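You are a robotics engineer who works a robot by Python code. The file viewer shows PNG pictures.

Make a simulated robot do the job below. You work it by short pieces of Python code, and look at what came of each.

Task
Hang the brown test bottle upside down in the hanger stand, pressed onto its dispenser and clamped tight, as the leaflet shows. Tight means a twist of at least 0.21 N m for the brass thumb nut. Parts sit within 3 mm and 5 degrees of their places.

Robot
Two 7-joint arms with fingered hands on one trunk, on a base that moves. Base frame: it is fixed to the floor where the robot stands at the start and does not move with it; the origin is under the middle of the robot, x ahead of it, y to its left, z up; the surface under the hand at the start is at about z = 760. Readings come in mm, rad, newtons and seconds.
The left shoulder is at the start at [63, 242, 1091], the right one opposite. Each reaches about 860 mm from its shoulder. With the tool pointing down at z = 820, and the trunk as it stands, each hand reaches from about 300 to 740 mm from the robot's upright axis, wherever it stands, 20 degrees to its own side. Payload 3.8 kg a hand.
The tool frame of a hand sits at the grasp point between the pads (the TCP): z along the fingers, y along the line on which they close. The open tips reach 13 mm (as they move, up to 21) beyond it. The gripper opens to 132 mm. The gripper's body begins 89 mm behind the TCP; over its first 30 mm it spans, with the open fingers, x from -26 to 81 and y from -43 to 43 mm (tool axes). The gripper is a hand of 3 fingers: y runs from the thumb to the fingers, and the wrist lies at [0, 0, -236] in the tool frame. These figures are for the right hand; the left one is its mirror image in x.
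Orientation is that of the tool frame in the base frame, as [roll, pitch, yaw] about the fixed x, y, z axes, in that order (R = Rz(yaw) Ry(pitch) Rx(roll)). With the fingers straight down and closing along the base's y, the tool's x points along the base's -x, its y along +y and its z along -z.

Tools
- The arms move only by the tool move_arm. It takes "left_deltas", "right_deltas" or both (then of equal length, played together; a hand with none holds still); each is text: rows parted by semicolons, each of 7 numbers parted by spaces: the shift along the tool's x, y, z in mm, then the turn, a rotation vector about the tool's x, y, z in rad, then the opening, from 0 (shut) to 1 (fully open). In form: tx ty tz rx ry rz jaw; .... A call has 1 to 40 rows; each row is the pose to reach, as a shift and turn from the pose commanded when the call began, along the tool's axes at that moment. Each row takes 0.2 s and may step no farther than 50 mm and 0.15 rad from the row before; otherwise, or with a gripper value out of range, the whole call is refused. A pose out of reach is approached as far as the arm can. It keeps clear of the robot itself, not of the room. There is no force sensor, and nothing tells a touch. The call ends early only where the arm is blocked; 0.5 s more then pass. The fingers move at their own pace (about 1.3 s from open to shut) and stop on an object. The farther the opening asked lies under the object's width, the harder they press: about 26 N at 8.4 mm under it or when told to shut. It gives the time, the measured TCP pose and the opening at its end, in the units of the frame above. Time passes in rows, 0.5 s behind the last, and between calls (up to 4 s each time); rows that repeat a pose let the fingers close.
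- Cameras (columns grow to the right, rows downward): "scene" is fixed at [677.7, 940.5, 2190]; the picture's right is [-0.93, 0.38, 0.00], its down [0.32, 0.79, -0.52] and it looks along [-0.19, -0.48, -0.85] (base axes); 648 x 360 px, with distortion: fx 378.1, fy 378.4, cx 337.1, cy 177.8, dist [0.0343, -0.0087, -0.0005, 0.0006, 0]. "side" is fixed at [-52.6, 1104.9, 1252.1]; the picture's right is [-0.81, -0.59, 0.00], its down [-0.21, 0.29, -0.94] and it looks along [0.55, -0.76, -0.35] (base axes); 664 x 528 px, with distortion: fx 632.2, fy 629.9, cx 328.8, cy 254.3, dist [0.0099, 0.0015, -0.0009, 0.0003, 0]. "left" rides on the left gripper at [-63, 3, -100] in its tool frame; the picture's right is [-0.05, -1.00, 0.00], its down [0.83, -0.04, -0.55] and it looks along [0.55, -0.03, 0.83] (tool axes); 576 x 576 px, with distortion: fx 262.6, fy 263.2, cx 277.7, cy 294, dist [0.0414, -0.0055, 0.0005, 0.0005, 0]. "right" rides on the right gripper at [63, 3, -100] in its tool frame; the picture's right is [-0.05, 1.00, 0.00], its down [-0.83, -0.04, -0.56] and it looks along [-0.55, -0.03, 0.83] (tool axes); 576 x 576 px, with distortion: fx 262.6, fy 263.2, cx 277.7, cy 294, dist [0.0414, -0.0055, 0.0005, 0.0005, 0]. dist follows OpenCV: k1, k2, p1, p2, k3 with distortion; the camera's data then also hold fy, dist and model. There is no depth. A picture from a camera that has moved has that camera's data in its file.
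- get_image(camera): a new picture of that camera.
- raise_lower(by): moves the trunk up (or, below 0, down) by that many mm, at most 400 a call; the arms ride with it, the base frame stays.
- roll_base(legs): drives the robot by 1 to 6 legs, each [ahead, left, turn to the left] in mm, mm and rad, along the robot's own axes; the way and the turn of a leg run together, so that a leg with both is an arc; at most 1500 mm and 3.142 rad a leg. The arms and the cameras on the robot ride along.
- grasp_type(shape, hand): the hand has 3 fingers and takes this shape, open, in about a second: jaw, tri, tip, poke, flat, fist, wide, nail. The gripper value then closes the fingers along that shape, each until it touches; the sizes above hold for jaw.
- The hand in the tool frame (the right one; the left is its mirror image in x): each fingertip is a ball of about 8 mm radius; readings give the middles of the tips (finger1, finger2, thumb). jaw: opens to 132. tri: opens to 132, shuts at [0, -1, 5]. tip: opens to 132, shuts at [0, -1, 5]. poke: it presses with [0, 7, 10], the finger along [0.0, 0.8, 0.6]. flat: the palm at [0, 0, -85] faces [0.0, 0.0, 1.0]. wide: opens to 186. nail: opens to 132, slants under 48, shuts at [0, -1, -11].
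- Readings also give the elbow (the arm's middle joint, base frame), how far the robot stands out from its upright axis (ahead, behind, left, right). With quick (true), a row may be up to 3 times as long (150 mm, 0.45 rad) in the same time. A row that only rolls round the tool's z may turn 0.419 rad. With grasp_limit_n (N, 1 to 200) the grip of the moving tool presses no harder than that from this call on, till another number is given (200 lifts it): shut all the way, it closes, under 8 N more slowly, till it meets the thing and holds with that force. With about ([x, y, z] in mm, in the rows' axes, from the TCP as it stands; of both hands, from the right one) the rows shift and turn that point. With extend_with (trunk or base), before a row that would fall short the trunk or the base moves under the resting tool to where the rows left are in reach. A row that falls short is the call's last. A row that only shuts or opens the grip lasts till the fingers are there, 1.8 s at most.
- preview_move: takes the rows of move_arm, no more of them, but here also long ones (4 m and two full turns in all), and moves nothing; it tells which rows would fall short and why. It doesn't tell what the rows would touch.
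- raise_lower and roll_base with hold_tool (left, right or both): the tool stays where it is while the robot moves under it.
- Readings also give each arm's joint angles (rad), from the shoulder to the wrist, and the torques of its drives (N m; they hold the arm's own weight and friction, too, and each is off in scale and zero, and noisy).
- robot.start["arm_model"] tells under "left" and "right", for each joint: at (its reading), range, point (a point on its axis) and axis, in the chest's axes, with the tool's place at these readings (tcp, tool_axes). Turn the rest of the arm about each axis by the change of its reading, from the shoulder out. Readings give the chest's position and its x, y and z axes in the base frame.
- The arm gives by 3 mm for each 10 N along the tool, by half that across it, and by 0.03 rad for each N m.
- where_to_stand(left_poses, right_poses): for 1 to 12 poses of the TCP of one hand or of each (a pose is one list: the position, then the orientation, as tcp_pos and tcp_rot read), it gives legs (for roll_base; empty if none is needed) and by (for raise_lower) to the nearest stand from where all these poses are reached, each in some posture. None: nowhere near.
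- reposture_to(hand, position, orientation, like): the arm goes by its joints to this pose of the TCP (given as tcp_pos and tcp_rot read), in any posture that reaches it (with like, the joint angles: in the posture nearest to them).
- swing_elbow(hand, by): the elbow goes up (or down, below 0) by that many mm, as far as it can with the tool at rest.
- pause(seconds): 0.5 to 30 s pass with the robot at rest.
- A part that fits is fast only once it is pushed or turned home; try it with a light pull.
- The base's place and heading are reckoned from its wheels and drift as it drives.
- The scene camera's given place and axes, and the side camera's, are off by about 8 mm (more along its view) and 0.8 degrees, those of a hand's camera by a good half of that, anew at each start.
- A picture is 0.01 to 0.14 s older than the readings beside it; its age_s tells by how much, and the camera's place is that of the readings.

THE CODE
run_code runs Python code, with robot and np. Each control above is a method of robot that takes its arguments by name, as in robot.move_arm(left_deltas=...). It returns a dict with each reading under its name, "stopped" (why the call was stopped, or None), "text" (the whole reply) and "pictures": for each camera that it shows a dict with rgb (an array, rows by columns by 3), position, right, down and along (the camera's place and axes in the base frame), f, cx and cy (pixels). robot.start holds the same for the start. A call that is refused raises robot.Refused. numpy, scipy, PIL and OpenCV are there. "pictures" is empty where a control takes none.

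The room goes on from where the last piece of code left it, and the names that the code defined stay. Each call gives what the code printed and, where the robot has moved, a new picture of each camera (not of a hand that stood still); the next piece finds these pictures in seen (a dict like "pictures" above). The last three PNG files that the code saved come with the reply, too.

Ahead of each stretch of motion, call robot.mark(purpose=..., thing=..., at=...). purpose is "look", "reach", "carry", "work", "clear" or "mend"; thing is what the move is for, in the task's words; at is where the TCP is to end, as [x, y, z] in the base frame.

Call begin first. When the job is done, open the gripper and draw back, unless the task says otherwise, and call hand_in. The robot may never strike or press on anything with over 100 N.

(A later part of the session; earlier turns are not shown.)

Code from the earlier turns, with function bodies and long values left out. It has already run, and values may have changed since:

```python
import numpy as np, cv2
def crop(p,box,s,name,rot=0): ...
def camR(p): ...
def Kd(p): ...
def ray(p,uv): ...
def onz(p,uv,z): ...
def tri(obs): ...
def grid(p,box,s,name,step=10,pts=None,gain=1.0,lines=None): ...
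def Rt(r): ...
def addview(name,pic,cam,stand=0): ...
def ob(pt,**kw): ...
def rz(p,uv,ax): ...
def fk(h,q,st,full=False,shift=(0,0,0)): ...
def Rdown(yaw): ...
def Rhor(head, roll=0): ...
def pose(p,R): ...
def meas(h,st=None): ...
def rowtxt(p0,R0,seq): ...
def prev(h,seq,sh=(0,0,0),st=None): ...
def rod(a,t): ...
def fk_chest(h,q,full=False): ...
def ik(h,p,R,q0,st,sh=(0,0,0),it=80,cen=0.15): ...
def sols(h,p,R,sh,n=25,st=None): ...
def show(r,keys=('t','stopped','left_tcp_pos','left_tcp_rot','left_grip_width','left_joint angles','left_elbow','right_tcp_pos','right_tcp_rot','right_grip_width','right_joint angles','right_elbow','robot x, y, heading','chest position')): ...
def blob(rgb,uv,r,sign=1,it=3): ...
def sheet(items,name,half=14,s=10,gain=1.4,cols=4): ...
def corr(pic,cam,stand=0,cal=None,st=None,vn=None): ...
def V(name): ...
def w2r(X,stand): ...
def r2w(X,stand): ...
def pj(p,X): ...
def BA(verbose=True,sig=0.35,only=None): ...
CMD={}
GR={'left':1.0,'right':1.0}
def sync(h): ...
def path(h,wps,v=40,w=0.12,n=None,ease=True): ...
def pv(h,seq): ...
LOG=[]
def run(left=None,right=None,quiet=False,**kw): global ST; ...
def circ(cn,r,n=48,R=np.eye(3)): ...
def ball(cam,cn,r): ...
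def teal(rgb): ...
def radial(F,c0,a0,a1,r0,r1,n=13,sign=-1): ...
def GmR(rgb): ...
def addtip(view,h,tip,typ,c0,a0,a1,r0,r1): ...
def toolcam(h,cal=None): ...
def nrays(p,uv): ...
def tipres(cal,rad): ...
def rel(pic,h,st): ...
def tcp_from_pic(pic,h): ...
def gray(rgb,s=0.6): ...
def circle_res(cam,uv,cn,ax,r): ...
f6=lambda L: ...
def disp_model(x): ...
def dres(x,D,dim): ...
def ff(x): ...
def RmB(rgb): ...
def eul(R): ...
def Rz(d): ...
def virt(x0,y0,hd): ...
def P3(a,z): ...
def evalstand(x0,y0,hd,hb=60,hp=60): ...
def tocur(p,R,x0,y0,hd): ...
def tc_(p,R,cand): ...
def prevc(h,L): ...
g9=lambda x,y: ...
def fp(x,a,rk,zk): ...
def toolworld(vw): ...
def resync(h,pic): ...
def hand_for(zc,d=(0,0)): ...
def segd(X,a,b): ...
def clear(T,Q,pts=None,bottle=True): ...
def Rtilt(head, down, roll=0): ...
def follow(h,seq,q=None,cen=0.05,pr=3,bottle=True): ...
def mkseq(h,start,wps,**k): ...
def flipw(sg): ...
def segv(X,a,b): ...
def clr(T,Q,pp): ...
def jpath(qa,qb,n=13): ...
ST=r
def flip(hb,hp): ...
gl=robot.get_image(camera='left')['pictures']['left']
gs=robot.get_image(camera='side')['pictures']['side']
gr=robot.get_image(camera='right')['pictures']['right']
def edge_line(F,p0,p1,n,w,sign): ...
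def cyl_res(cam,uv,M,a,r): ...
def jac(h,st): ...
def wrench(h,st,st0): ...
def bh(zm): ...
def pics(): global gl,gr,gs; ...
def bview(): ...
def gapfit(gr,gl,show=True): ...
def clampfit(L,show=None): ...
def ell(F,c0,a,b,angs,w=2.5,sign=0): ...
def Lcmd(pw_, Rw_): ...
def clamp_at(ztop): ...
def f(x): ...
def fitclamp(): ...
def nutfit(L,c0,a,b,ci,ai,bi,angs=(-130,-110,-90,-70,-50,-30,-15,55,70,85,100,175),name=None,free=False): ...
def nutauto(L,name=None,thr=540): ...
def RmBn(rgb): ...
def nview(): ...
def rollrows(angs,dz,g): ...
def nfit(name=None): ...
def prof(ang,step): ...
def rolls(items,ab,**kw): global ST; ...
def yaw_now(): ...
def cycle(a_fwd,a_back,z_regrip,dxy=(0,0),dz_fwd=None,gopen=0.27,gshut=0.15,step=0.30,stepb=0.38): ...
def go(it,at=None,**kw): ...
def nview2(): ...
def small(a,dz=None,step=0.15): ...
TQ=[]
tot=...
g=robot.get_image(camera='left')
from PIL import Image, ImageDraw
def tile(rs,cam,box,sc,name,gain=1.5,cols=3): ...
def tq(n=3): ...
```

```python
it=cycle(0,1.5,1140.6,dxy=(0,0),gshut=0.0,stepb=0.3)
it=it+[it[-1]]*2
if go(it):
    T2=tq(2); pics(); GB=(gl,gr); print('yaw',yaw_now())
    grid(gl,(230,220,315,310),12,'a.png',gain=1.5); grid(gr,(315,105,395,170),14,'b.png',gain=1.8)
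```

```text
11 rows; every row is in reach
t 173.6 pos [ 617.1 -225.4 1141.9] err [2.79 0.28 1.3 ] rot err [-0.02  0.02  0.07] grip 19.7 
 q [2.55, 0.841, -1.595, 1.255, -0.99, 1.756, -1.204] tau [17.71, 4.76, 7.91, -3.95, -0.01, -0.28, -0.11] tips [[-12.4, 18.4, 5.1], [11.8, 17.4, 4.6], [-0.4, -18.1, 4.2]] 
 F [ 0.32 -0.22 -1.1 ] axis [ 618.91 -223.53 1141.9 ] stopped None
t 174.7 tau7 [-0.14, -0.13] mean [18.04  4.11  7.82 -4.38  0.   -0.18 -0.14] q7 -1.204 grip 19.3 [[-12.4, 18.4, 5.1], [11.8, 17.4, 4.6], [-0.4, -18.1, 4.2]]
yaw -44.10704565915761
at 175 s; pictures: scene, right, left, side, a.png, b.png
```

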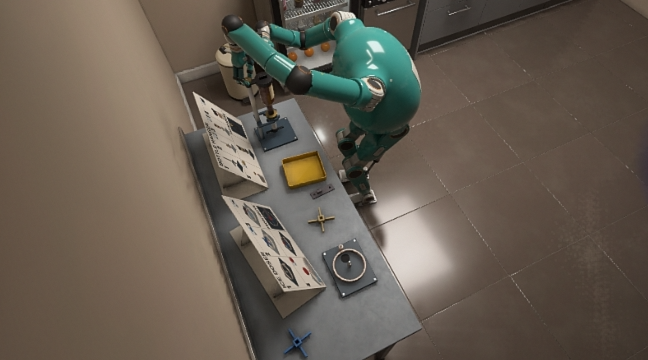

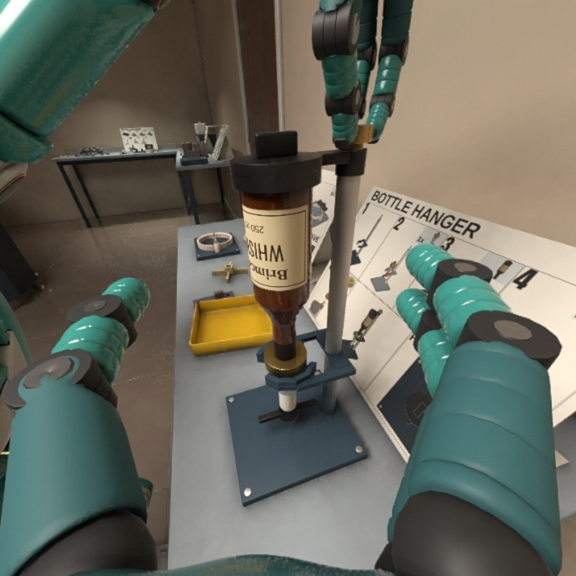

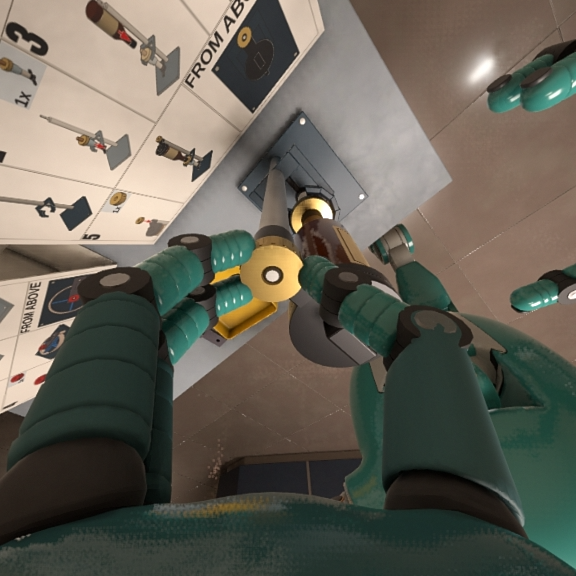

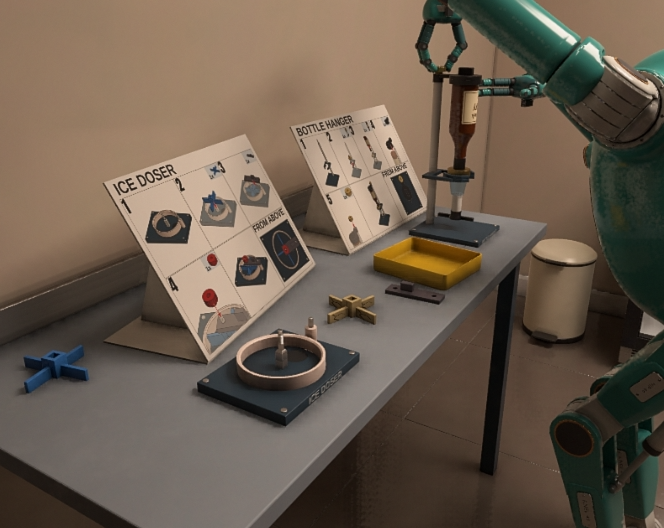

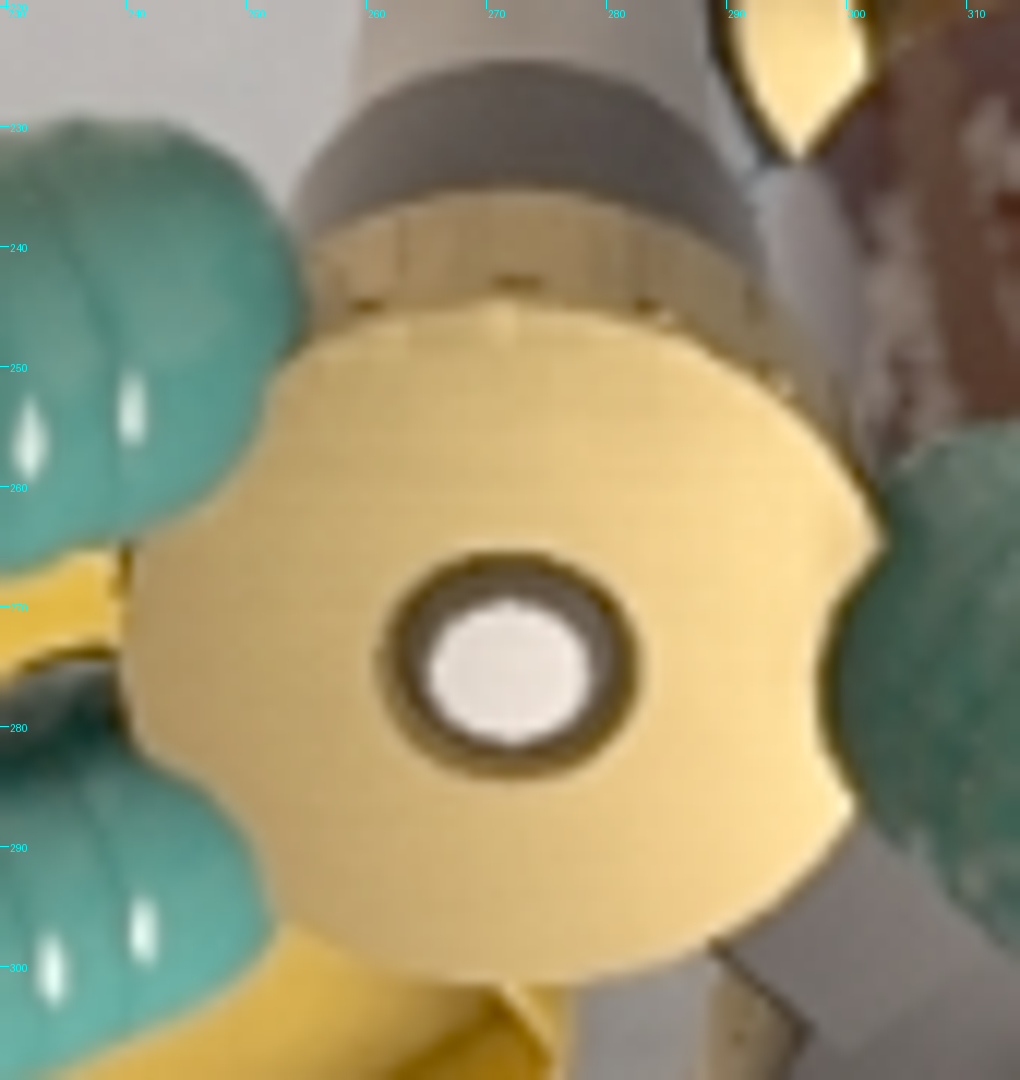

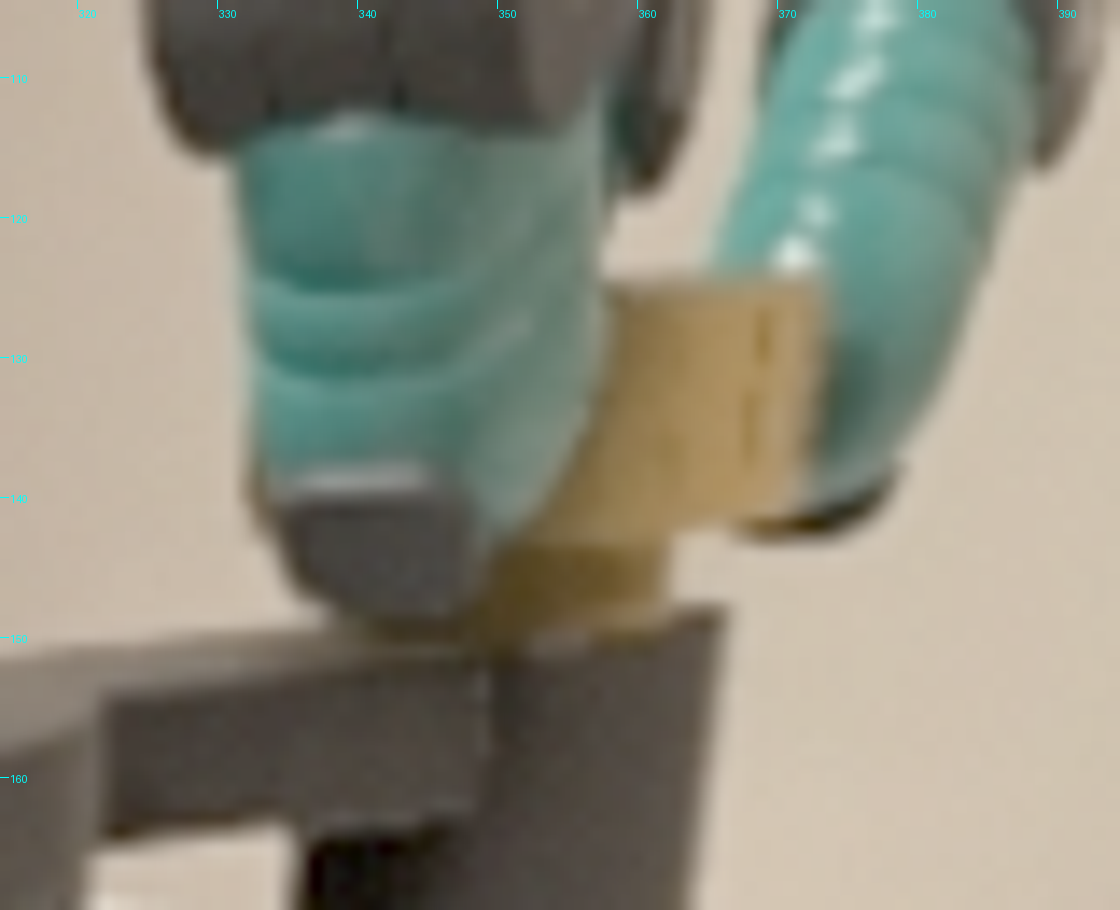

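```python
SH=[]
def tstep(a=0.14,dz=0.05):
    r=small(a,dz=dz,step=0.075); pics(); r2=dict(r); r2['pictures']={'left':gl,'right':gr}; SH.append(r2); return r
r0=dict(ST); r0['pictures']={'left':GB[0],'right':GB[1]}; SH.append(r0)
for k in range(3):
    r=tstep()
    if r['left_joint torques'][6]<-0.46 or r['stopped']: break
tile(SH,'left',(230,220,315,310),7,'a.png',cols=2)
tile(SH,'right',(325,115,385,160),10,'b.png',gain=1.8,cols=2)
```

```text
t 175.3 pos [ 616.9 -224.9 1141.9] err [2.83 0.51 1.35] rot err [ 0.04 -0.23  0.36] grip 19.3 
 q [2.538, 0.843, -1.569, 1.258, -1.007, 1.768, -1.328] tau [17.22, 5.81, 7.63, -3.96, -0.34, 0.21, -0.33] tips [[-12.4, 18.4, 5.1], [11.8, 17.4, 4.6], [-0.4, -18.1, 4.2]] 
 F [ 0.7   2.21 -0.95] axis [ 618.94 -223.29 1141.91] stopped None
t 176.1 pos [ 616.2 -224.7 1141.1] err [2.34 0.41 0.6 ] rot err [-0.07 -0.21  0.47] grip 19.3 
 q [2.522, 0.845, -1.541, 1.262, -1.023, 1.777, -1.459] tau [18.68, 3.69, 7.62, -4.1, -0.08, -0.06, -0.36] tips [[-12.4, 18.4, 5.1], [11.8, 17.4, 4.6], [-0.4, -18.1, 4.2]] 
 F [ 0.06  0.46 -0.62] axis [ 618.44 -223.39 1141.11] stopped None
t 176.9 pos [ 616.1 -224.5 1141.1] err [2.39 0.28 0.65] rot err [ 0.09 -0.37  0.7 ] grip 19.3 
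 q [2.51, 0.845, -1.517, 1.265, -1.04, 1.789, -1.585] tau [17.53, 4.52, 8.5, -3.3, -0.07, -0.26, -0.4] tips [[-12.4, 18.4, 5.1], [11.8, 17.4, 4.6], [-0.4, -18.1, 4.2]] 
 F [ 0.24 -0.28 -0.92] axis [ 618.5  -223.5  1141.12] stopped None
at 177 s; pictures: scene, left, side, a.png, b.png
```

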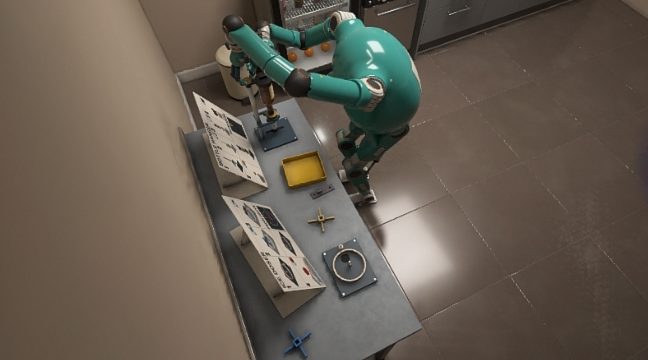

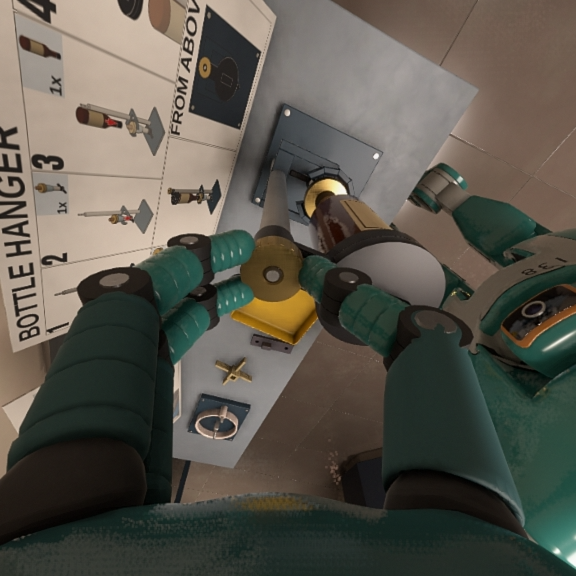

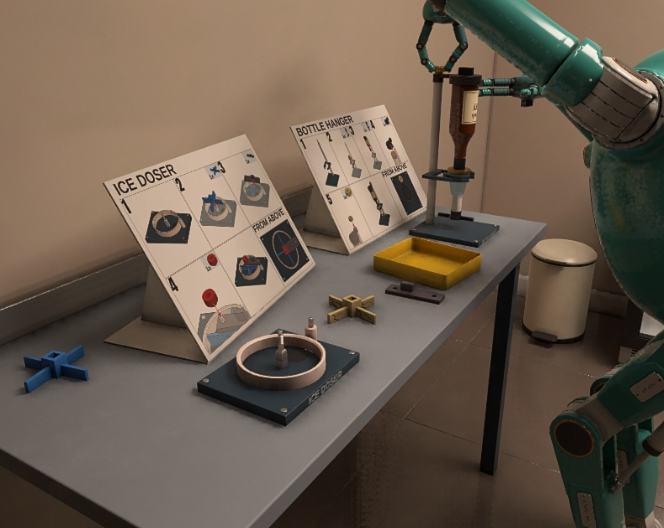

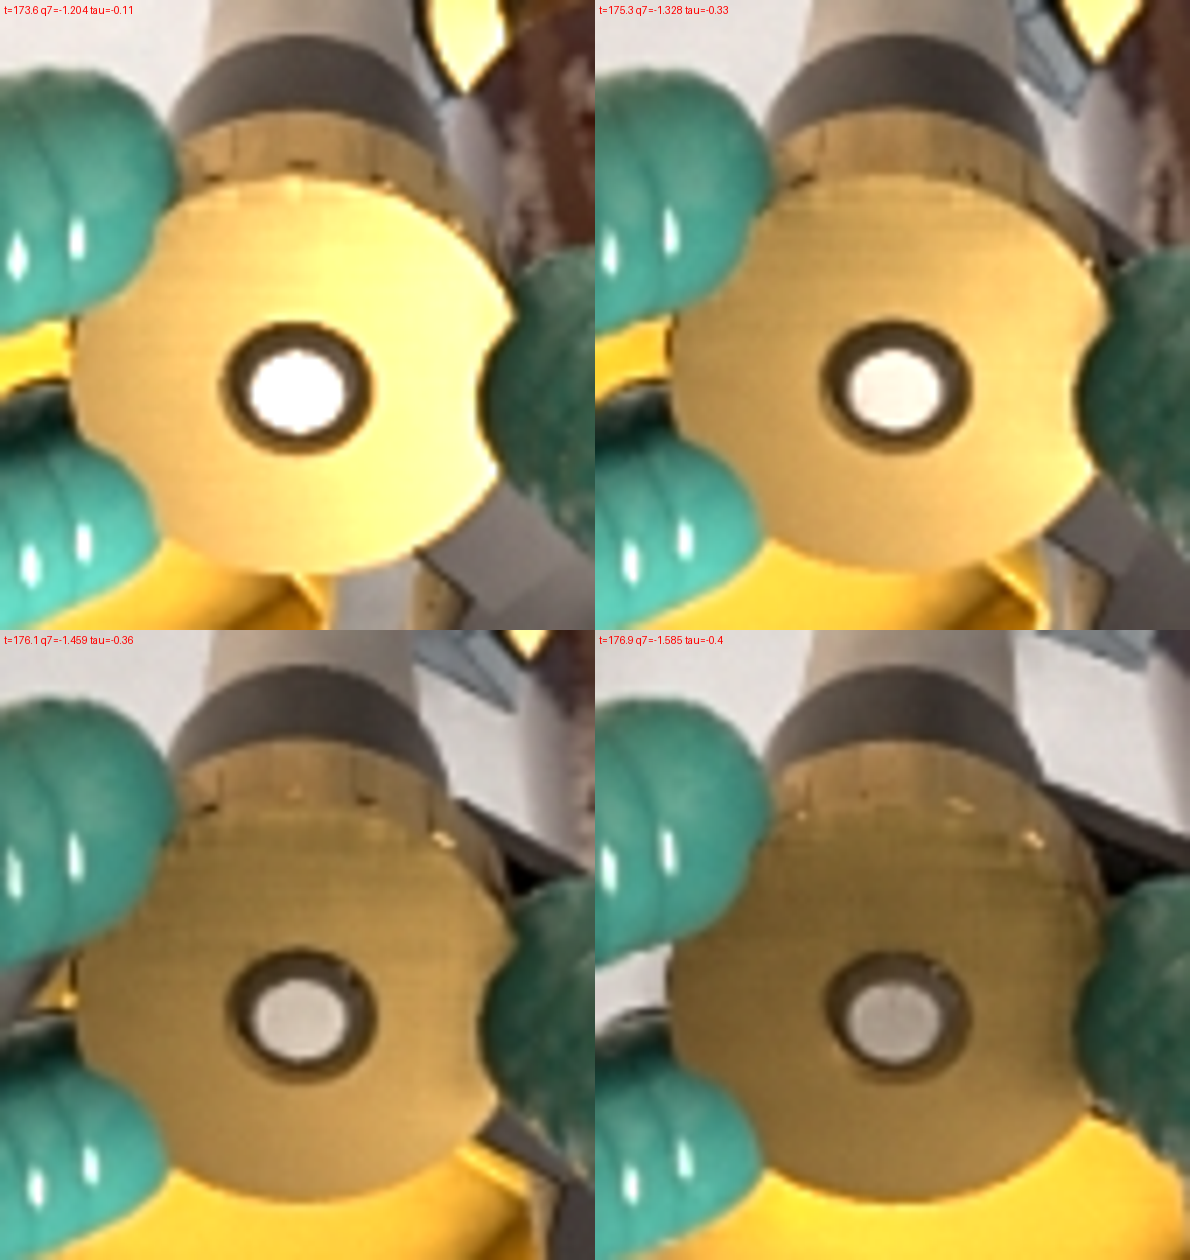

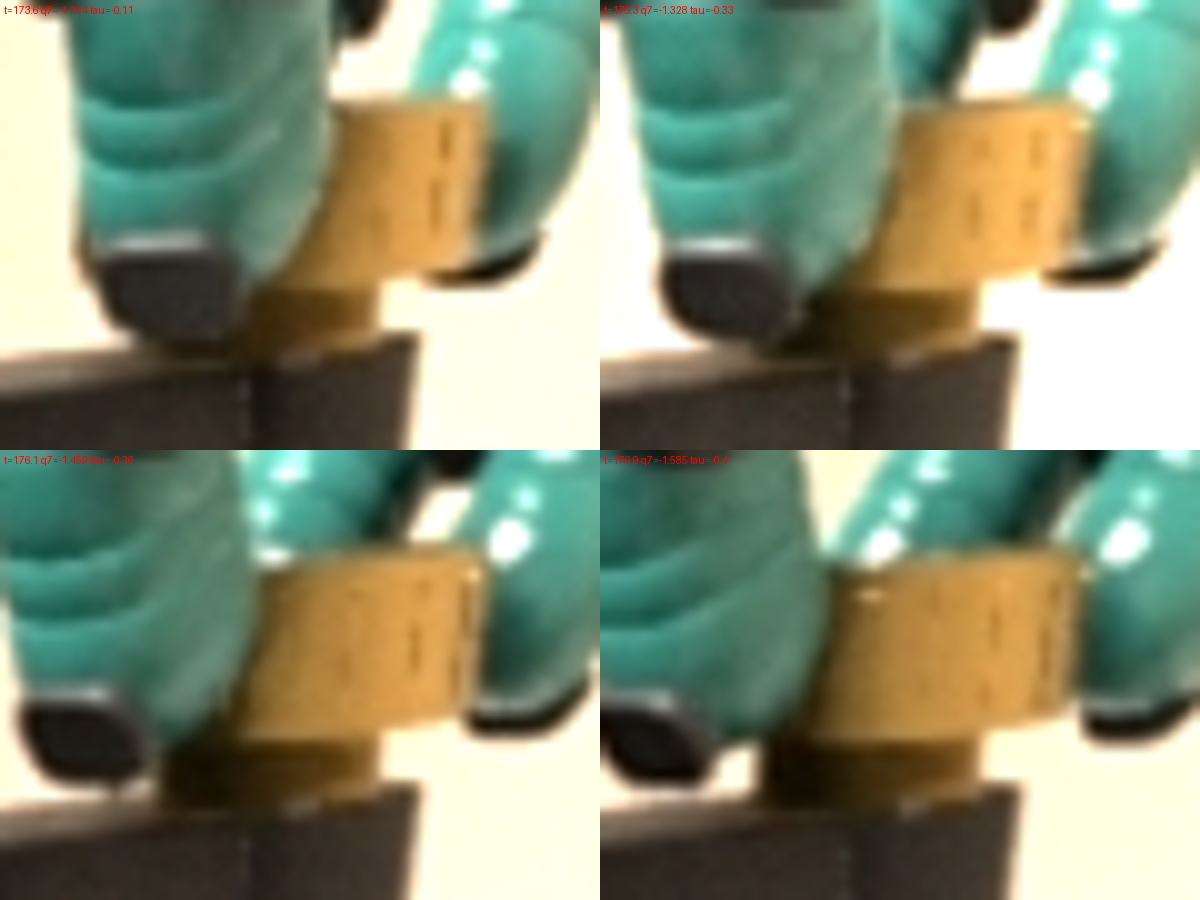

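```python
SH=[SH[-1]]
for k in range(3):
    r=tstep()
    if r['left_joint torques'][6]<-0.47 or r['stopped']: break
T3=tq(3)
tile(SH,'left',(230,220,315,310),7,'a.png',cols=2)
tile(SH,'right',(325,115,385,160),10,'b.png',gain=1.6,cols=2)
```

```text
t 178.3 pos [ 615.7 -224.3 1140.9] err [2.1  0.14 0.5 ] rot err [ 0.05 -0.2   0.81] grip 19.2 
 q [2.519, 0.845, -1.524, 1.262, -1.033, 1.791, -1.726] tau [17.02, 1.57, 8.11, -3.09, 0.38, -0.53, -0.42] tips [[-11.9, 19.1, 5.1], [11.8, 17.4, 4.6], [-0.4, -18.1, 4.2]] 
 F [-1.15 -2.41 -3.97] axis [ 618.22 -223.64 1140.91] stopped None
t 179.1 pos [ 614.8 -224.2 1140.2] err [ 1.27 -0.12 -0.15] rot err [ 0.21 -0.36  0.87] grip 19.3 
 q [2.506, 0.845, -1.497, 1.265, -1.051, 1.801, -1.857] tau [16.37, 1.71, 8.51, -1.9, 0.48, -0.64, -0.46] tips [[-11.9, 19.1, 5.1], [11.8, 17.4, 4.6], [-0.4, -18.1, 4.2]] 
 F [-1.59 -3.01 -4.82] axis [ 617.38 -223.9  1140.22] stopped None
t 179.7 pos [ 614.7 -224.1 1140.2] err [ 1.18 -0.38 -0.1 ] rot err [-0.06 -0.2   1.04] grip 19.6 
 q [2.491, 0.848, -1.471, 1.269, -1.063, 1.81, -1.984] tau [16.99, 1.81, 8.44, -2.42, 0.44, -0.61, -0.49] tips [[-12.0, 18.3, 5.7], [11.7, 18.7, 4.7], [-0.4, -18.1, 4.2]] 
 F [-1.42 -2.8  -3.83] axis [ 617.3  -224.15 1140.21] stopped None
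t 181.2 tau7 [-0.46, -0.45, -0.45] mean [17.26  1.61  8.3  -2.24  0.47 -0.71 -0.45] q7 -1.984 grip 19.6 [[-12.0, 18.3, 5.7], [11.7, 18.7, 4.7], [-0.4, -18.1, 4.2]]
at 181 s; pictures: scene, right, left, side, a.png, b.png
```

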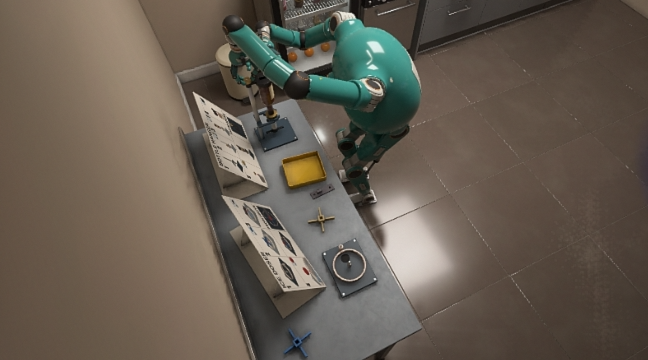

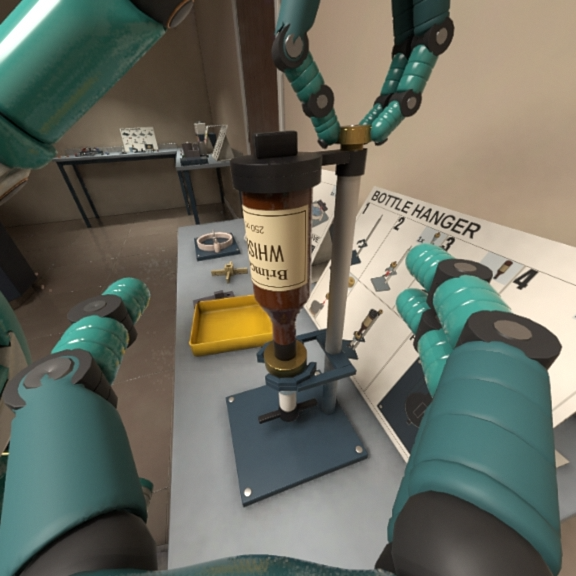

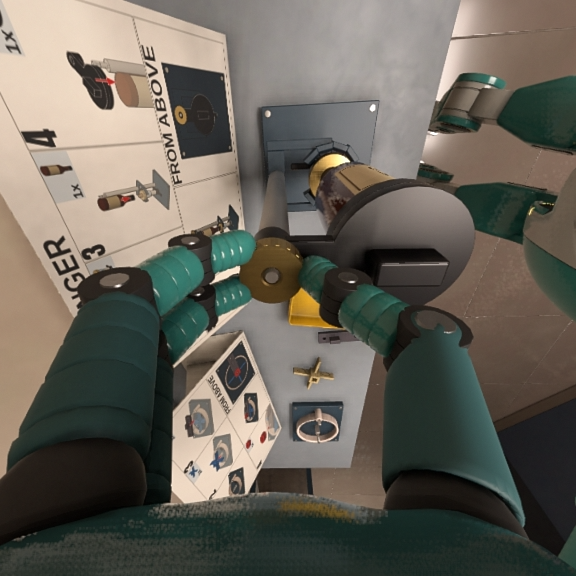

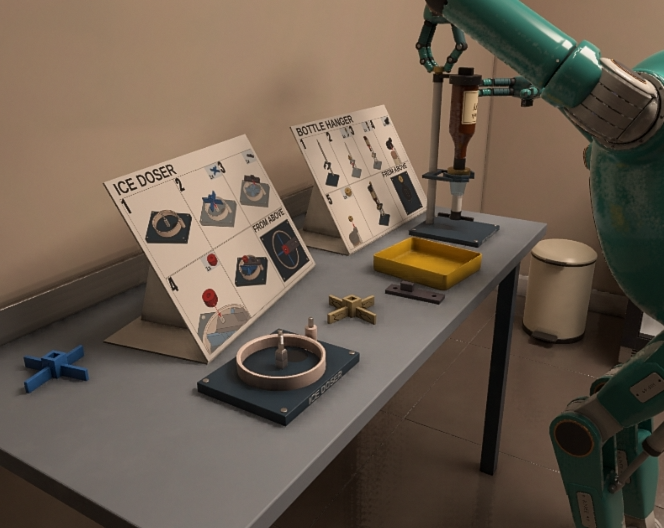

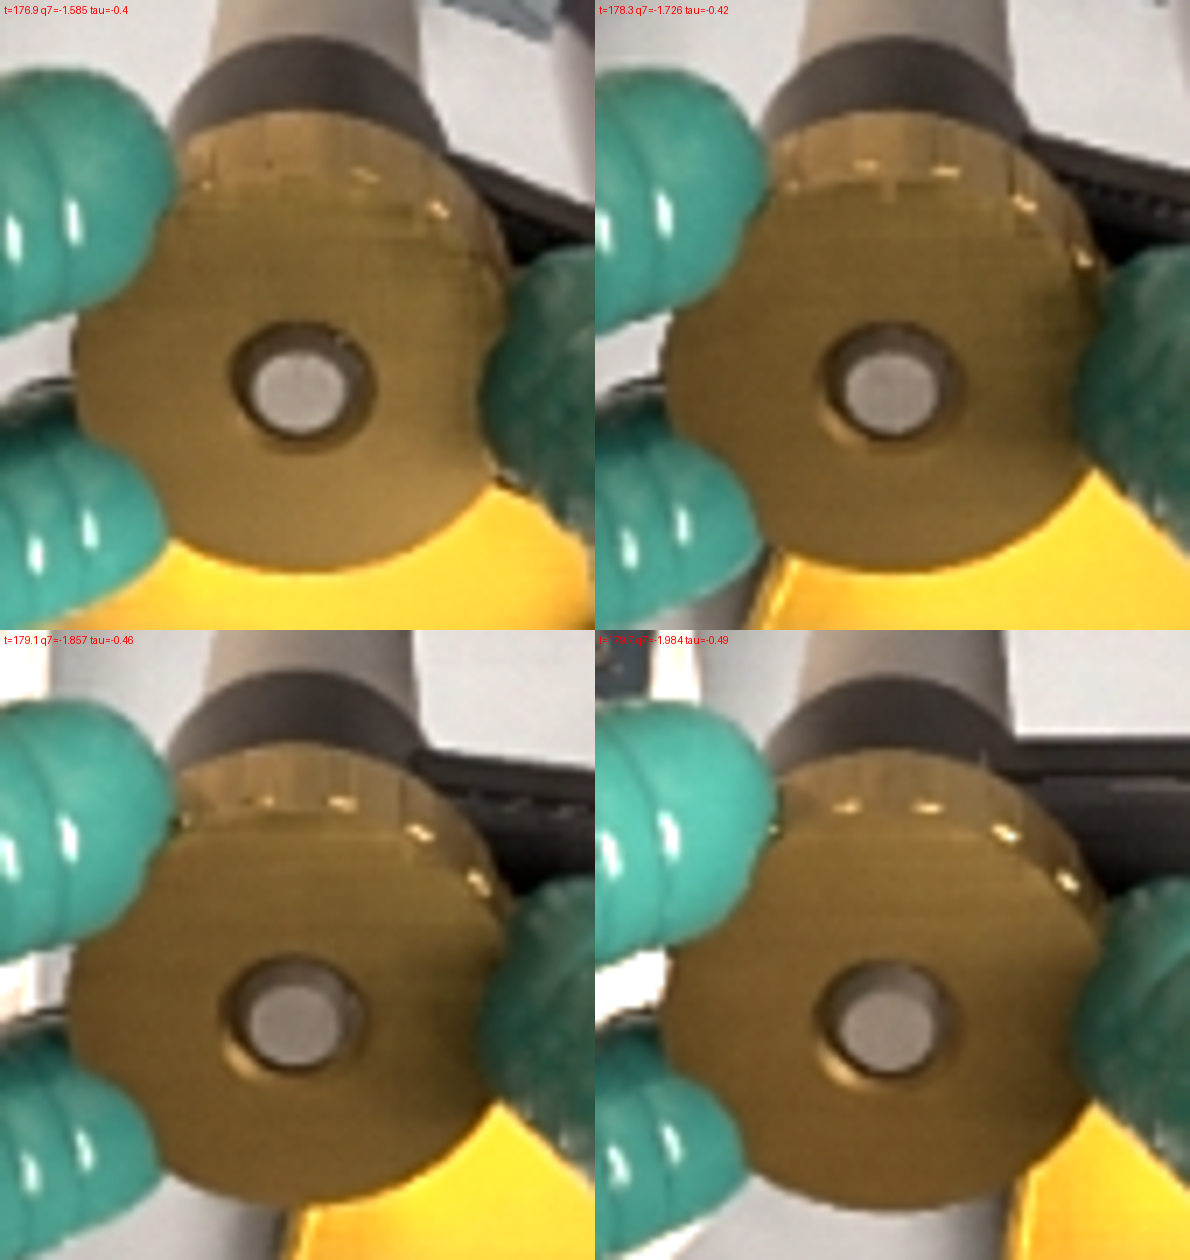

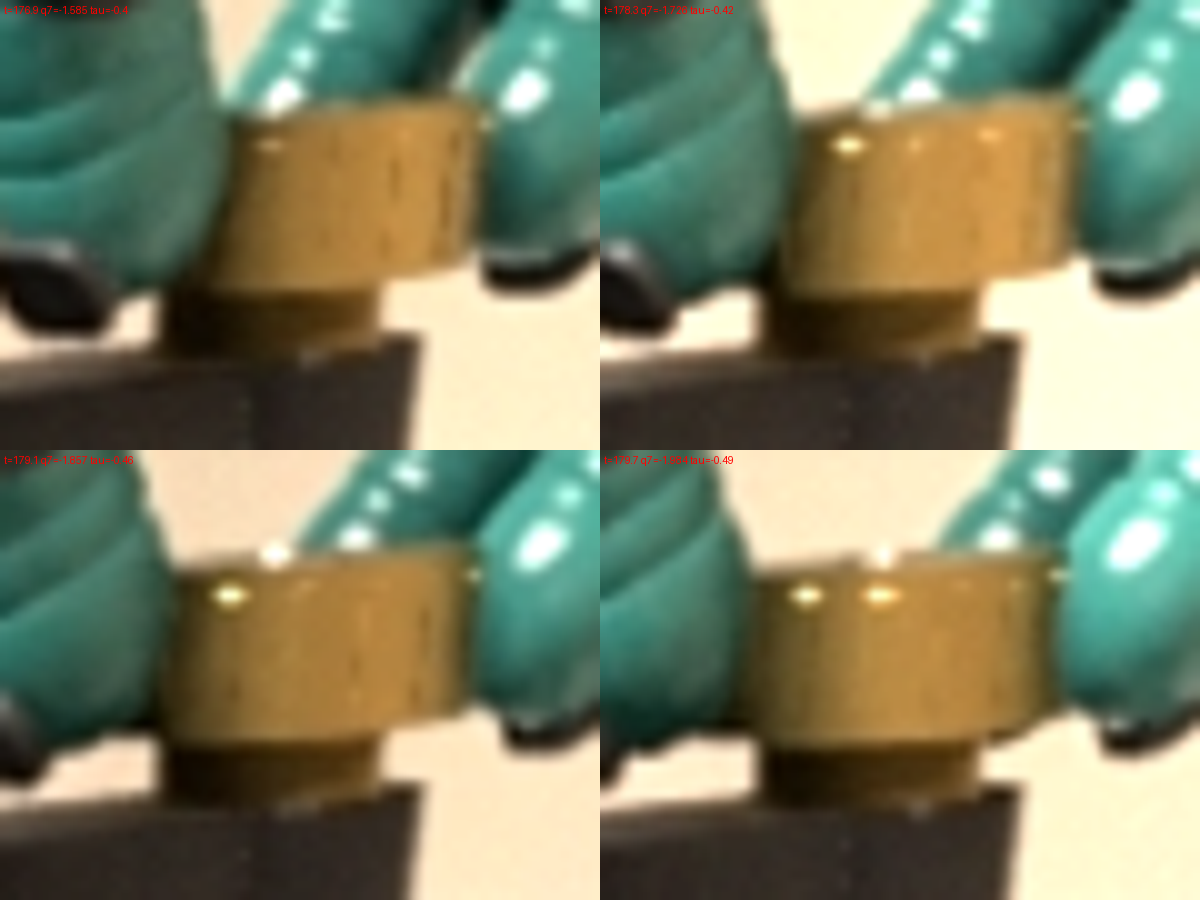

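```python
p,R=CMD['left']; pr,Rr=CMD['right']
endL=np.array([555.,-75.,1200.])
GR_save=GR['left']
GR['left']=0.30
sL=[(p,R,0.30)]+path('left',[(p+[0,0,32],R,0.36),(p+[-8,35,58],Rdown(-85),0.6),(endL,Rdown(-60),0.9)],v=26,w=0.1)
GR['left']=GR_save
endR=pr-Rr[:,2]*70
sR=[(pr,Rr,GR['right'])]+path('right',[(endR,Rr,GR['right'])],n=len(sL)-1)
print(len(sL),len(sR),endR)
for a in sL: print(a[0].round(1),round(a[2],2))
t=robot.preview_move(left_deltas=rowtxt(*CMD['left'],sL),right_deltas=rowtxt(*CMD['right'],sR))['text']; print(t)
if 'short' not in t and t.startswith('every row'):
    robot.mark(purpose='clear',thing='brass thumb nut',at=[float(x) for x in endL])
    run(left=sL[:1])
    run(left=sL[1:],right=sR[1:])
    pics()
```

```text
11 11 [ 505.04 -415.25 1082.  ]
[ 613.5 -223.7 1140.3] 0.3
[ 613.5 -223.7 1152.4] 0.32
[ 613.5 -223.5 1174.2] 0.37
[ 609.9 -206.8 1191.9] 0.5
[ 604.1 -184.  1198.5] 0.61
[ 597.4 -163.6 1199.1] 0.67
[ 589.1 -142.7 1199.5] 0.73
[ 579.2 -120.9 1199.8] 0.79
[ 567.9  -98.4 1200. ] 0.84
[ 559.   -82.1 1200. ] 0.88
[ 555.  -75. 1200.] 0.9
every row is in reach
left fingertips at the last pose, as now bent (base frame): [[578.0, -77.0, 1194.0], [567.0, -55.0, 1194.0], [541.0, -84.0, 1195.0]]
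right fingertips at the last pose, as now bent (base frame): [[571.0, -427.0, 1094.0], [571.0, -427.0, 1070.0], [439.0, -395.0, 1082.0]]
left t 182.5 pos [ 615.6 -224.2 1140.5] err [ 2.08 -0.48  0.2 ] rot err(deg,base) [-0.12 -0.2   0.24] grip 38.5 
  q [2.489, 0.846, -1.468, 1.267, -1.063, 1.81, -1.998] tau [18.02, 4.83, 7.91, -3.77, 0.02, -0.14, -0.13] elbow [480.5, 29.4, 1290.9] tips [[-12.3, 28.2, 6.0], [12.1, 28.1, 6.4], [-0.3, -28.8, 4.0]] chest [125.3, -210.9, 1100.1]
left t 185.0 pos [ 556.5  -75.9 1198. ] err [ 1.5 -0.9 -2. ] rot err(deg,base) [-0.15  0.15  0.15] grip 115.3 
  q [2.655, 1.278, -1.52, 1.583, -0.93, 1.943, -1.478] tau [13.2, -2.2, 7.52, -4.59, 0.03, -0.01, -0.16] elbow [420.4, 162.3, 1309.9] tips [[-12.5, 67.4, 4.9], [12.2, 66.7, 4.4], [0.2, -67.7, 4.6]] chest [125.3, -211.0, 1100.0]
right t 185.0 pos [ 503.3 -414.3 1081.5] err [-1.74  0.95 -0.5 ] rot err(deg,base) [ 0.12  0.1  -0.16] grip 118.7 
  q [0.756, 0.81, 0.208, 2.021, -0.983, 1.185, -2.309] tau [7.95, 7.44, 3.83, 2.55, 0.57, -0.75, -0.02] elbow [221.3, -687.0, 889.0] tips [[11.7, 67.5, 5.5], [-12.1, 67.0, 5.1], [0.0, -68.4, 3.6]] chest [125.3, -211.0, 1100.0]
at 185 s; pictures: scene, right, left, side
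```

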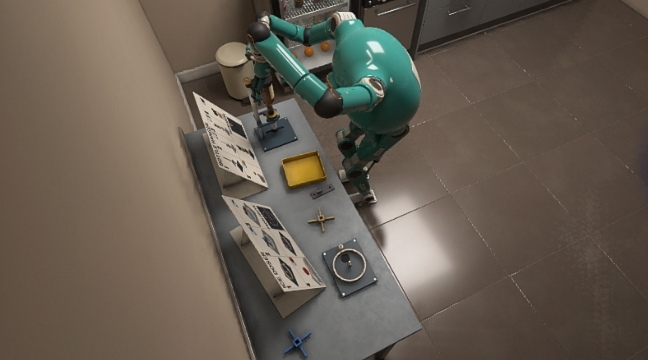

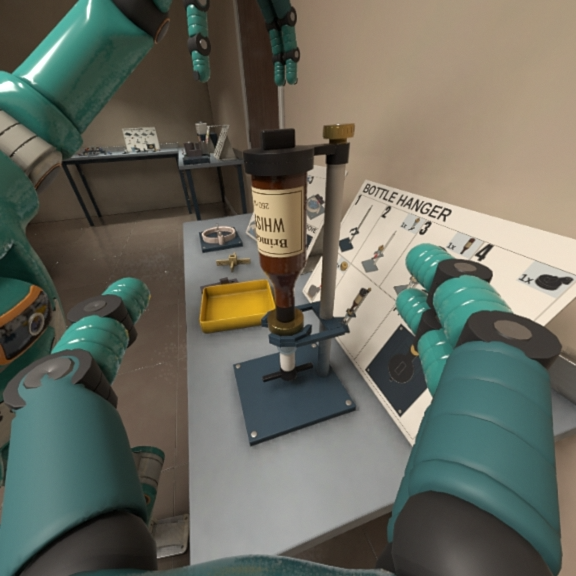

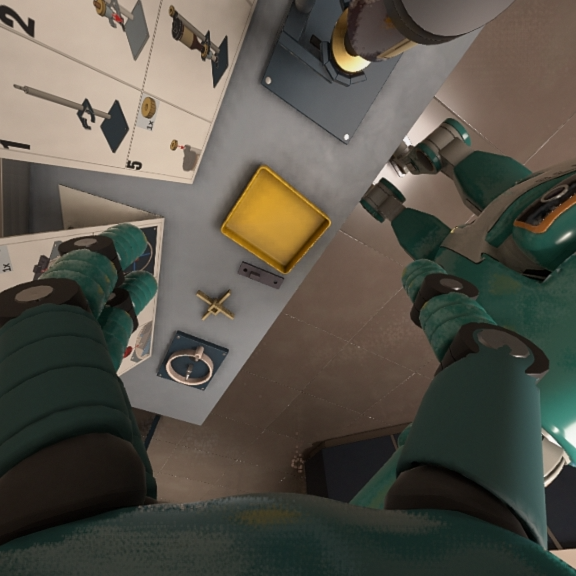

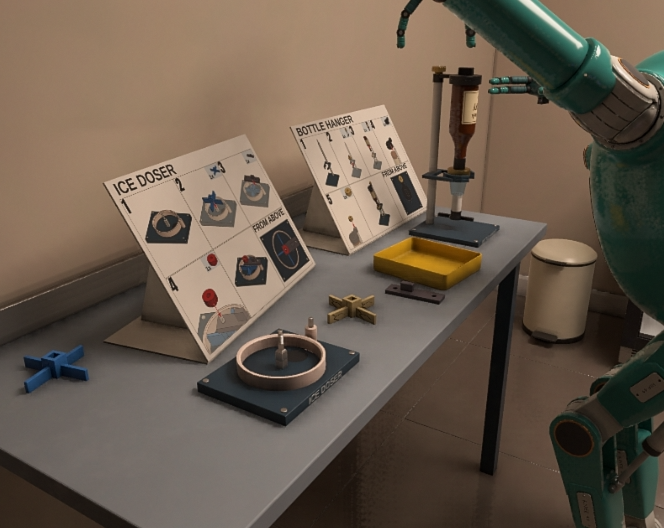

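```python
pics()
grid(gr,(230,110,370,290),6,'a.png',gain=1.5)
grid(gr,(225,290,365,450),7,'b.png',gain=1.5)
grid(gs,(400,55,510,255),5,'c.png',gain=1.5)
```

```text
at 185 s; pictures: a.png, b.png, c.png
```

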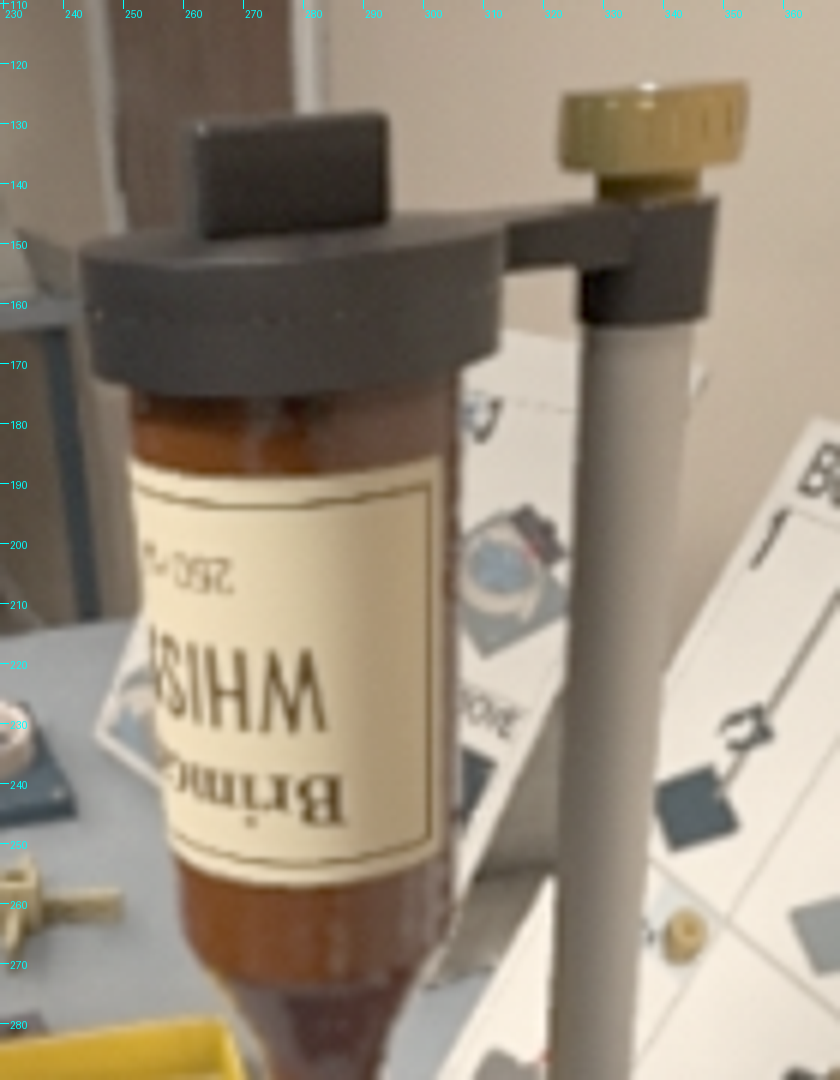

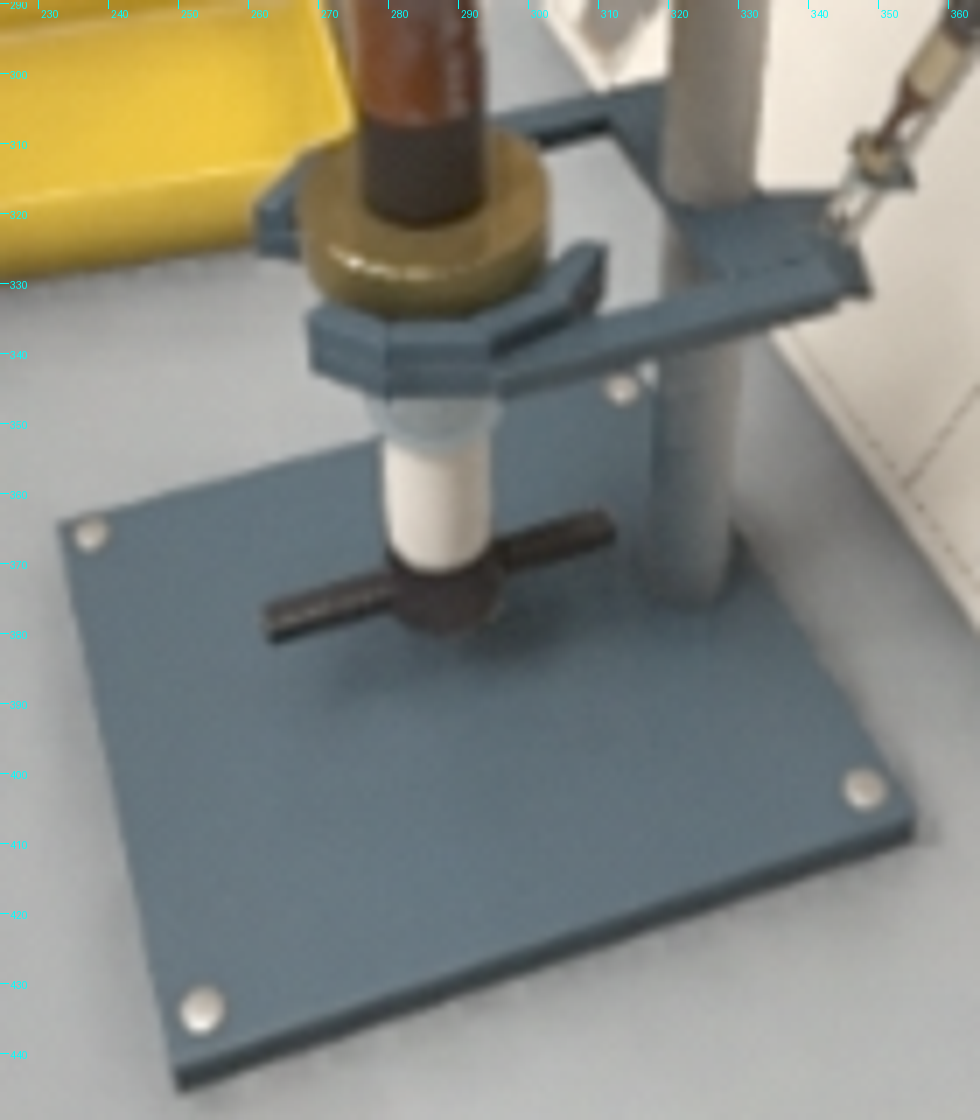

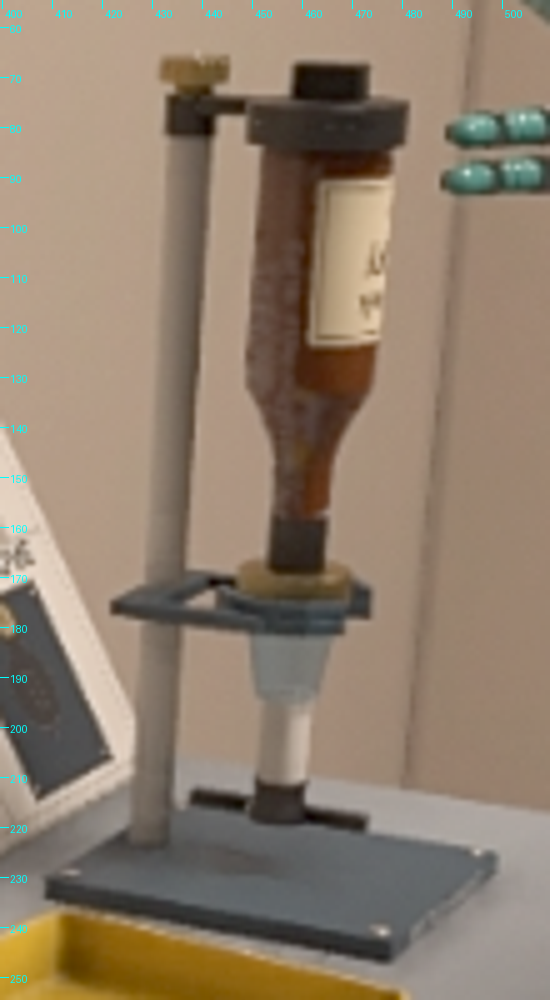

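```python
q=corr(gr,'right',2)
S=[onz(q,uv,772) for uv in [(253.3,433.3),(347.7,402),(237.5,365.5),(313.2,344.7)]]
hd=lambda a,b: np.degrees(np.arctan2(b[1]-a[1],b[0]-a[0])).round(1)
print('plate headings',hd(S[0],S[1]),hd(S[2],S[3]),[s.round(1) for s in S])
for z in (780,790,800,810):
    a,b=onz(q,(262.5,378.2),z),onz(q,(311.8,364.5),z); print(z,'bar',hd(a,b),'mid',((a+b)/2).round(1),'len',np.linalg.norm(a-b).round(1))
for nm,uv,z in (('nut top',(337.8,124.3),1138),):
    print(nm,rz(q,uv,np.array([606.4,-222.9])))
```

```text
plate headings 3.8 4.2 [array([ 471.1, -297.5,  772. ]), array([ 622.6, -287.5,  772. ]), array([ 462.2, -165.9,  772. ]), array([ 614.1, -154.9,  772. ])]
780 bar 3.3 mid [ 546.5 -210.8  780. ] len 90.9
790 bar 3.3 mid [ 544.6 -219.   790. ] len 88.4
800 bar 3.3 mid [ 542.6 -227.2  800. ] len 86.0
810 bar 3.3 mid [ 540.7 -235.4  810. ] len 83.5
nut top (-0.9, 1138.2)
at 185 s; pictures: none, as the robot has not moved
```

Request:
hand_in()

```text
Handed in.
```

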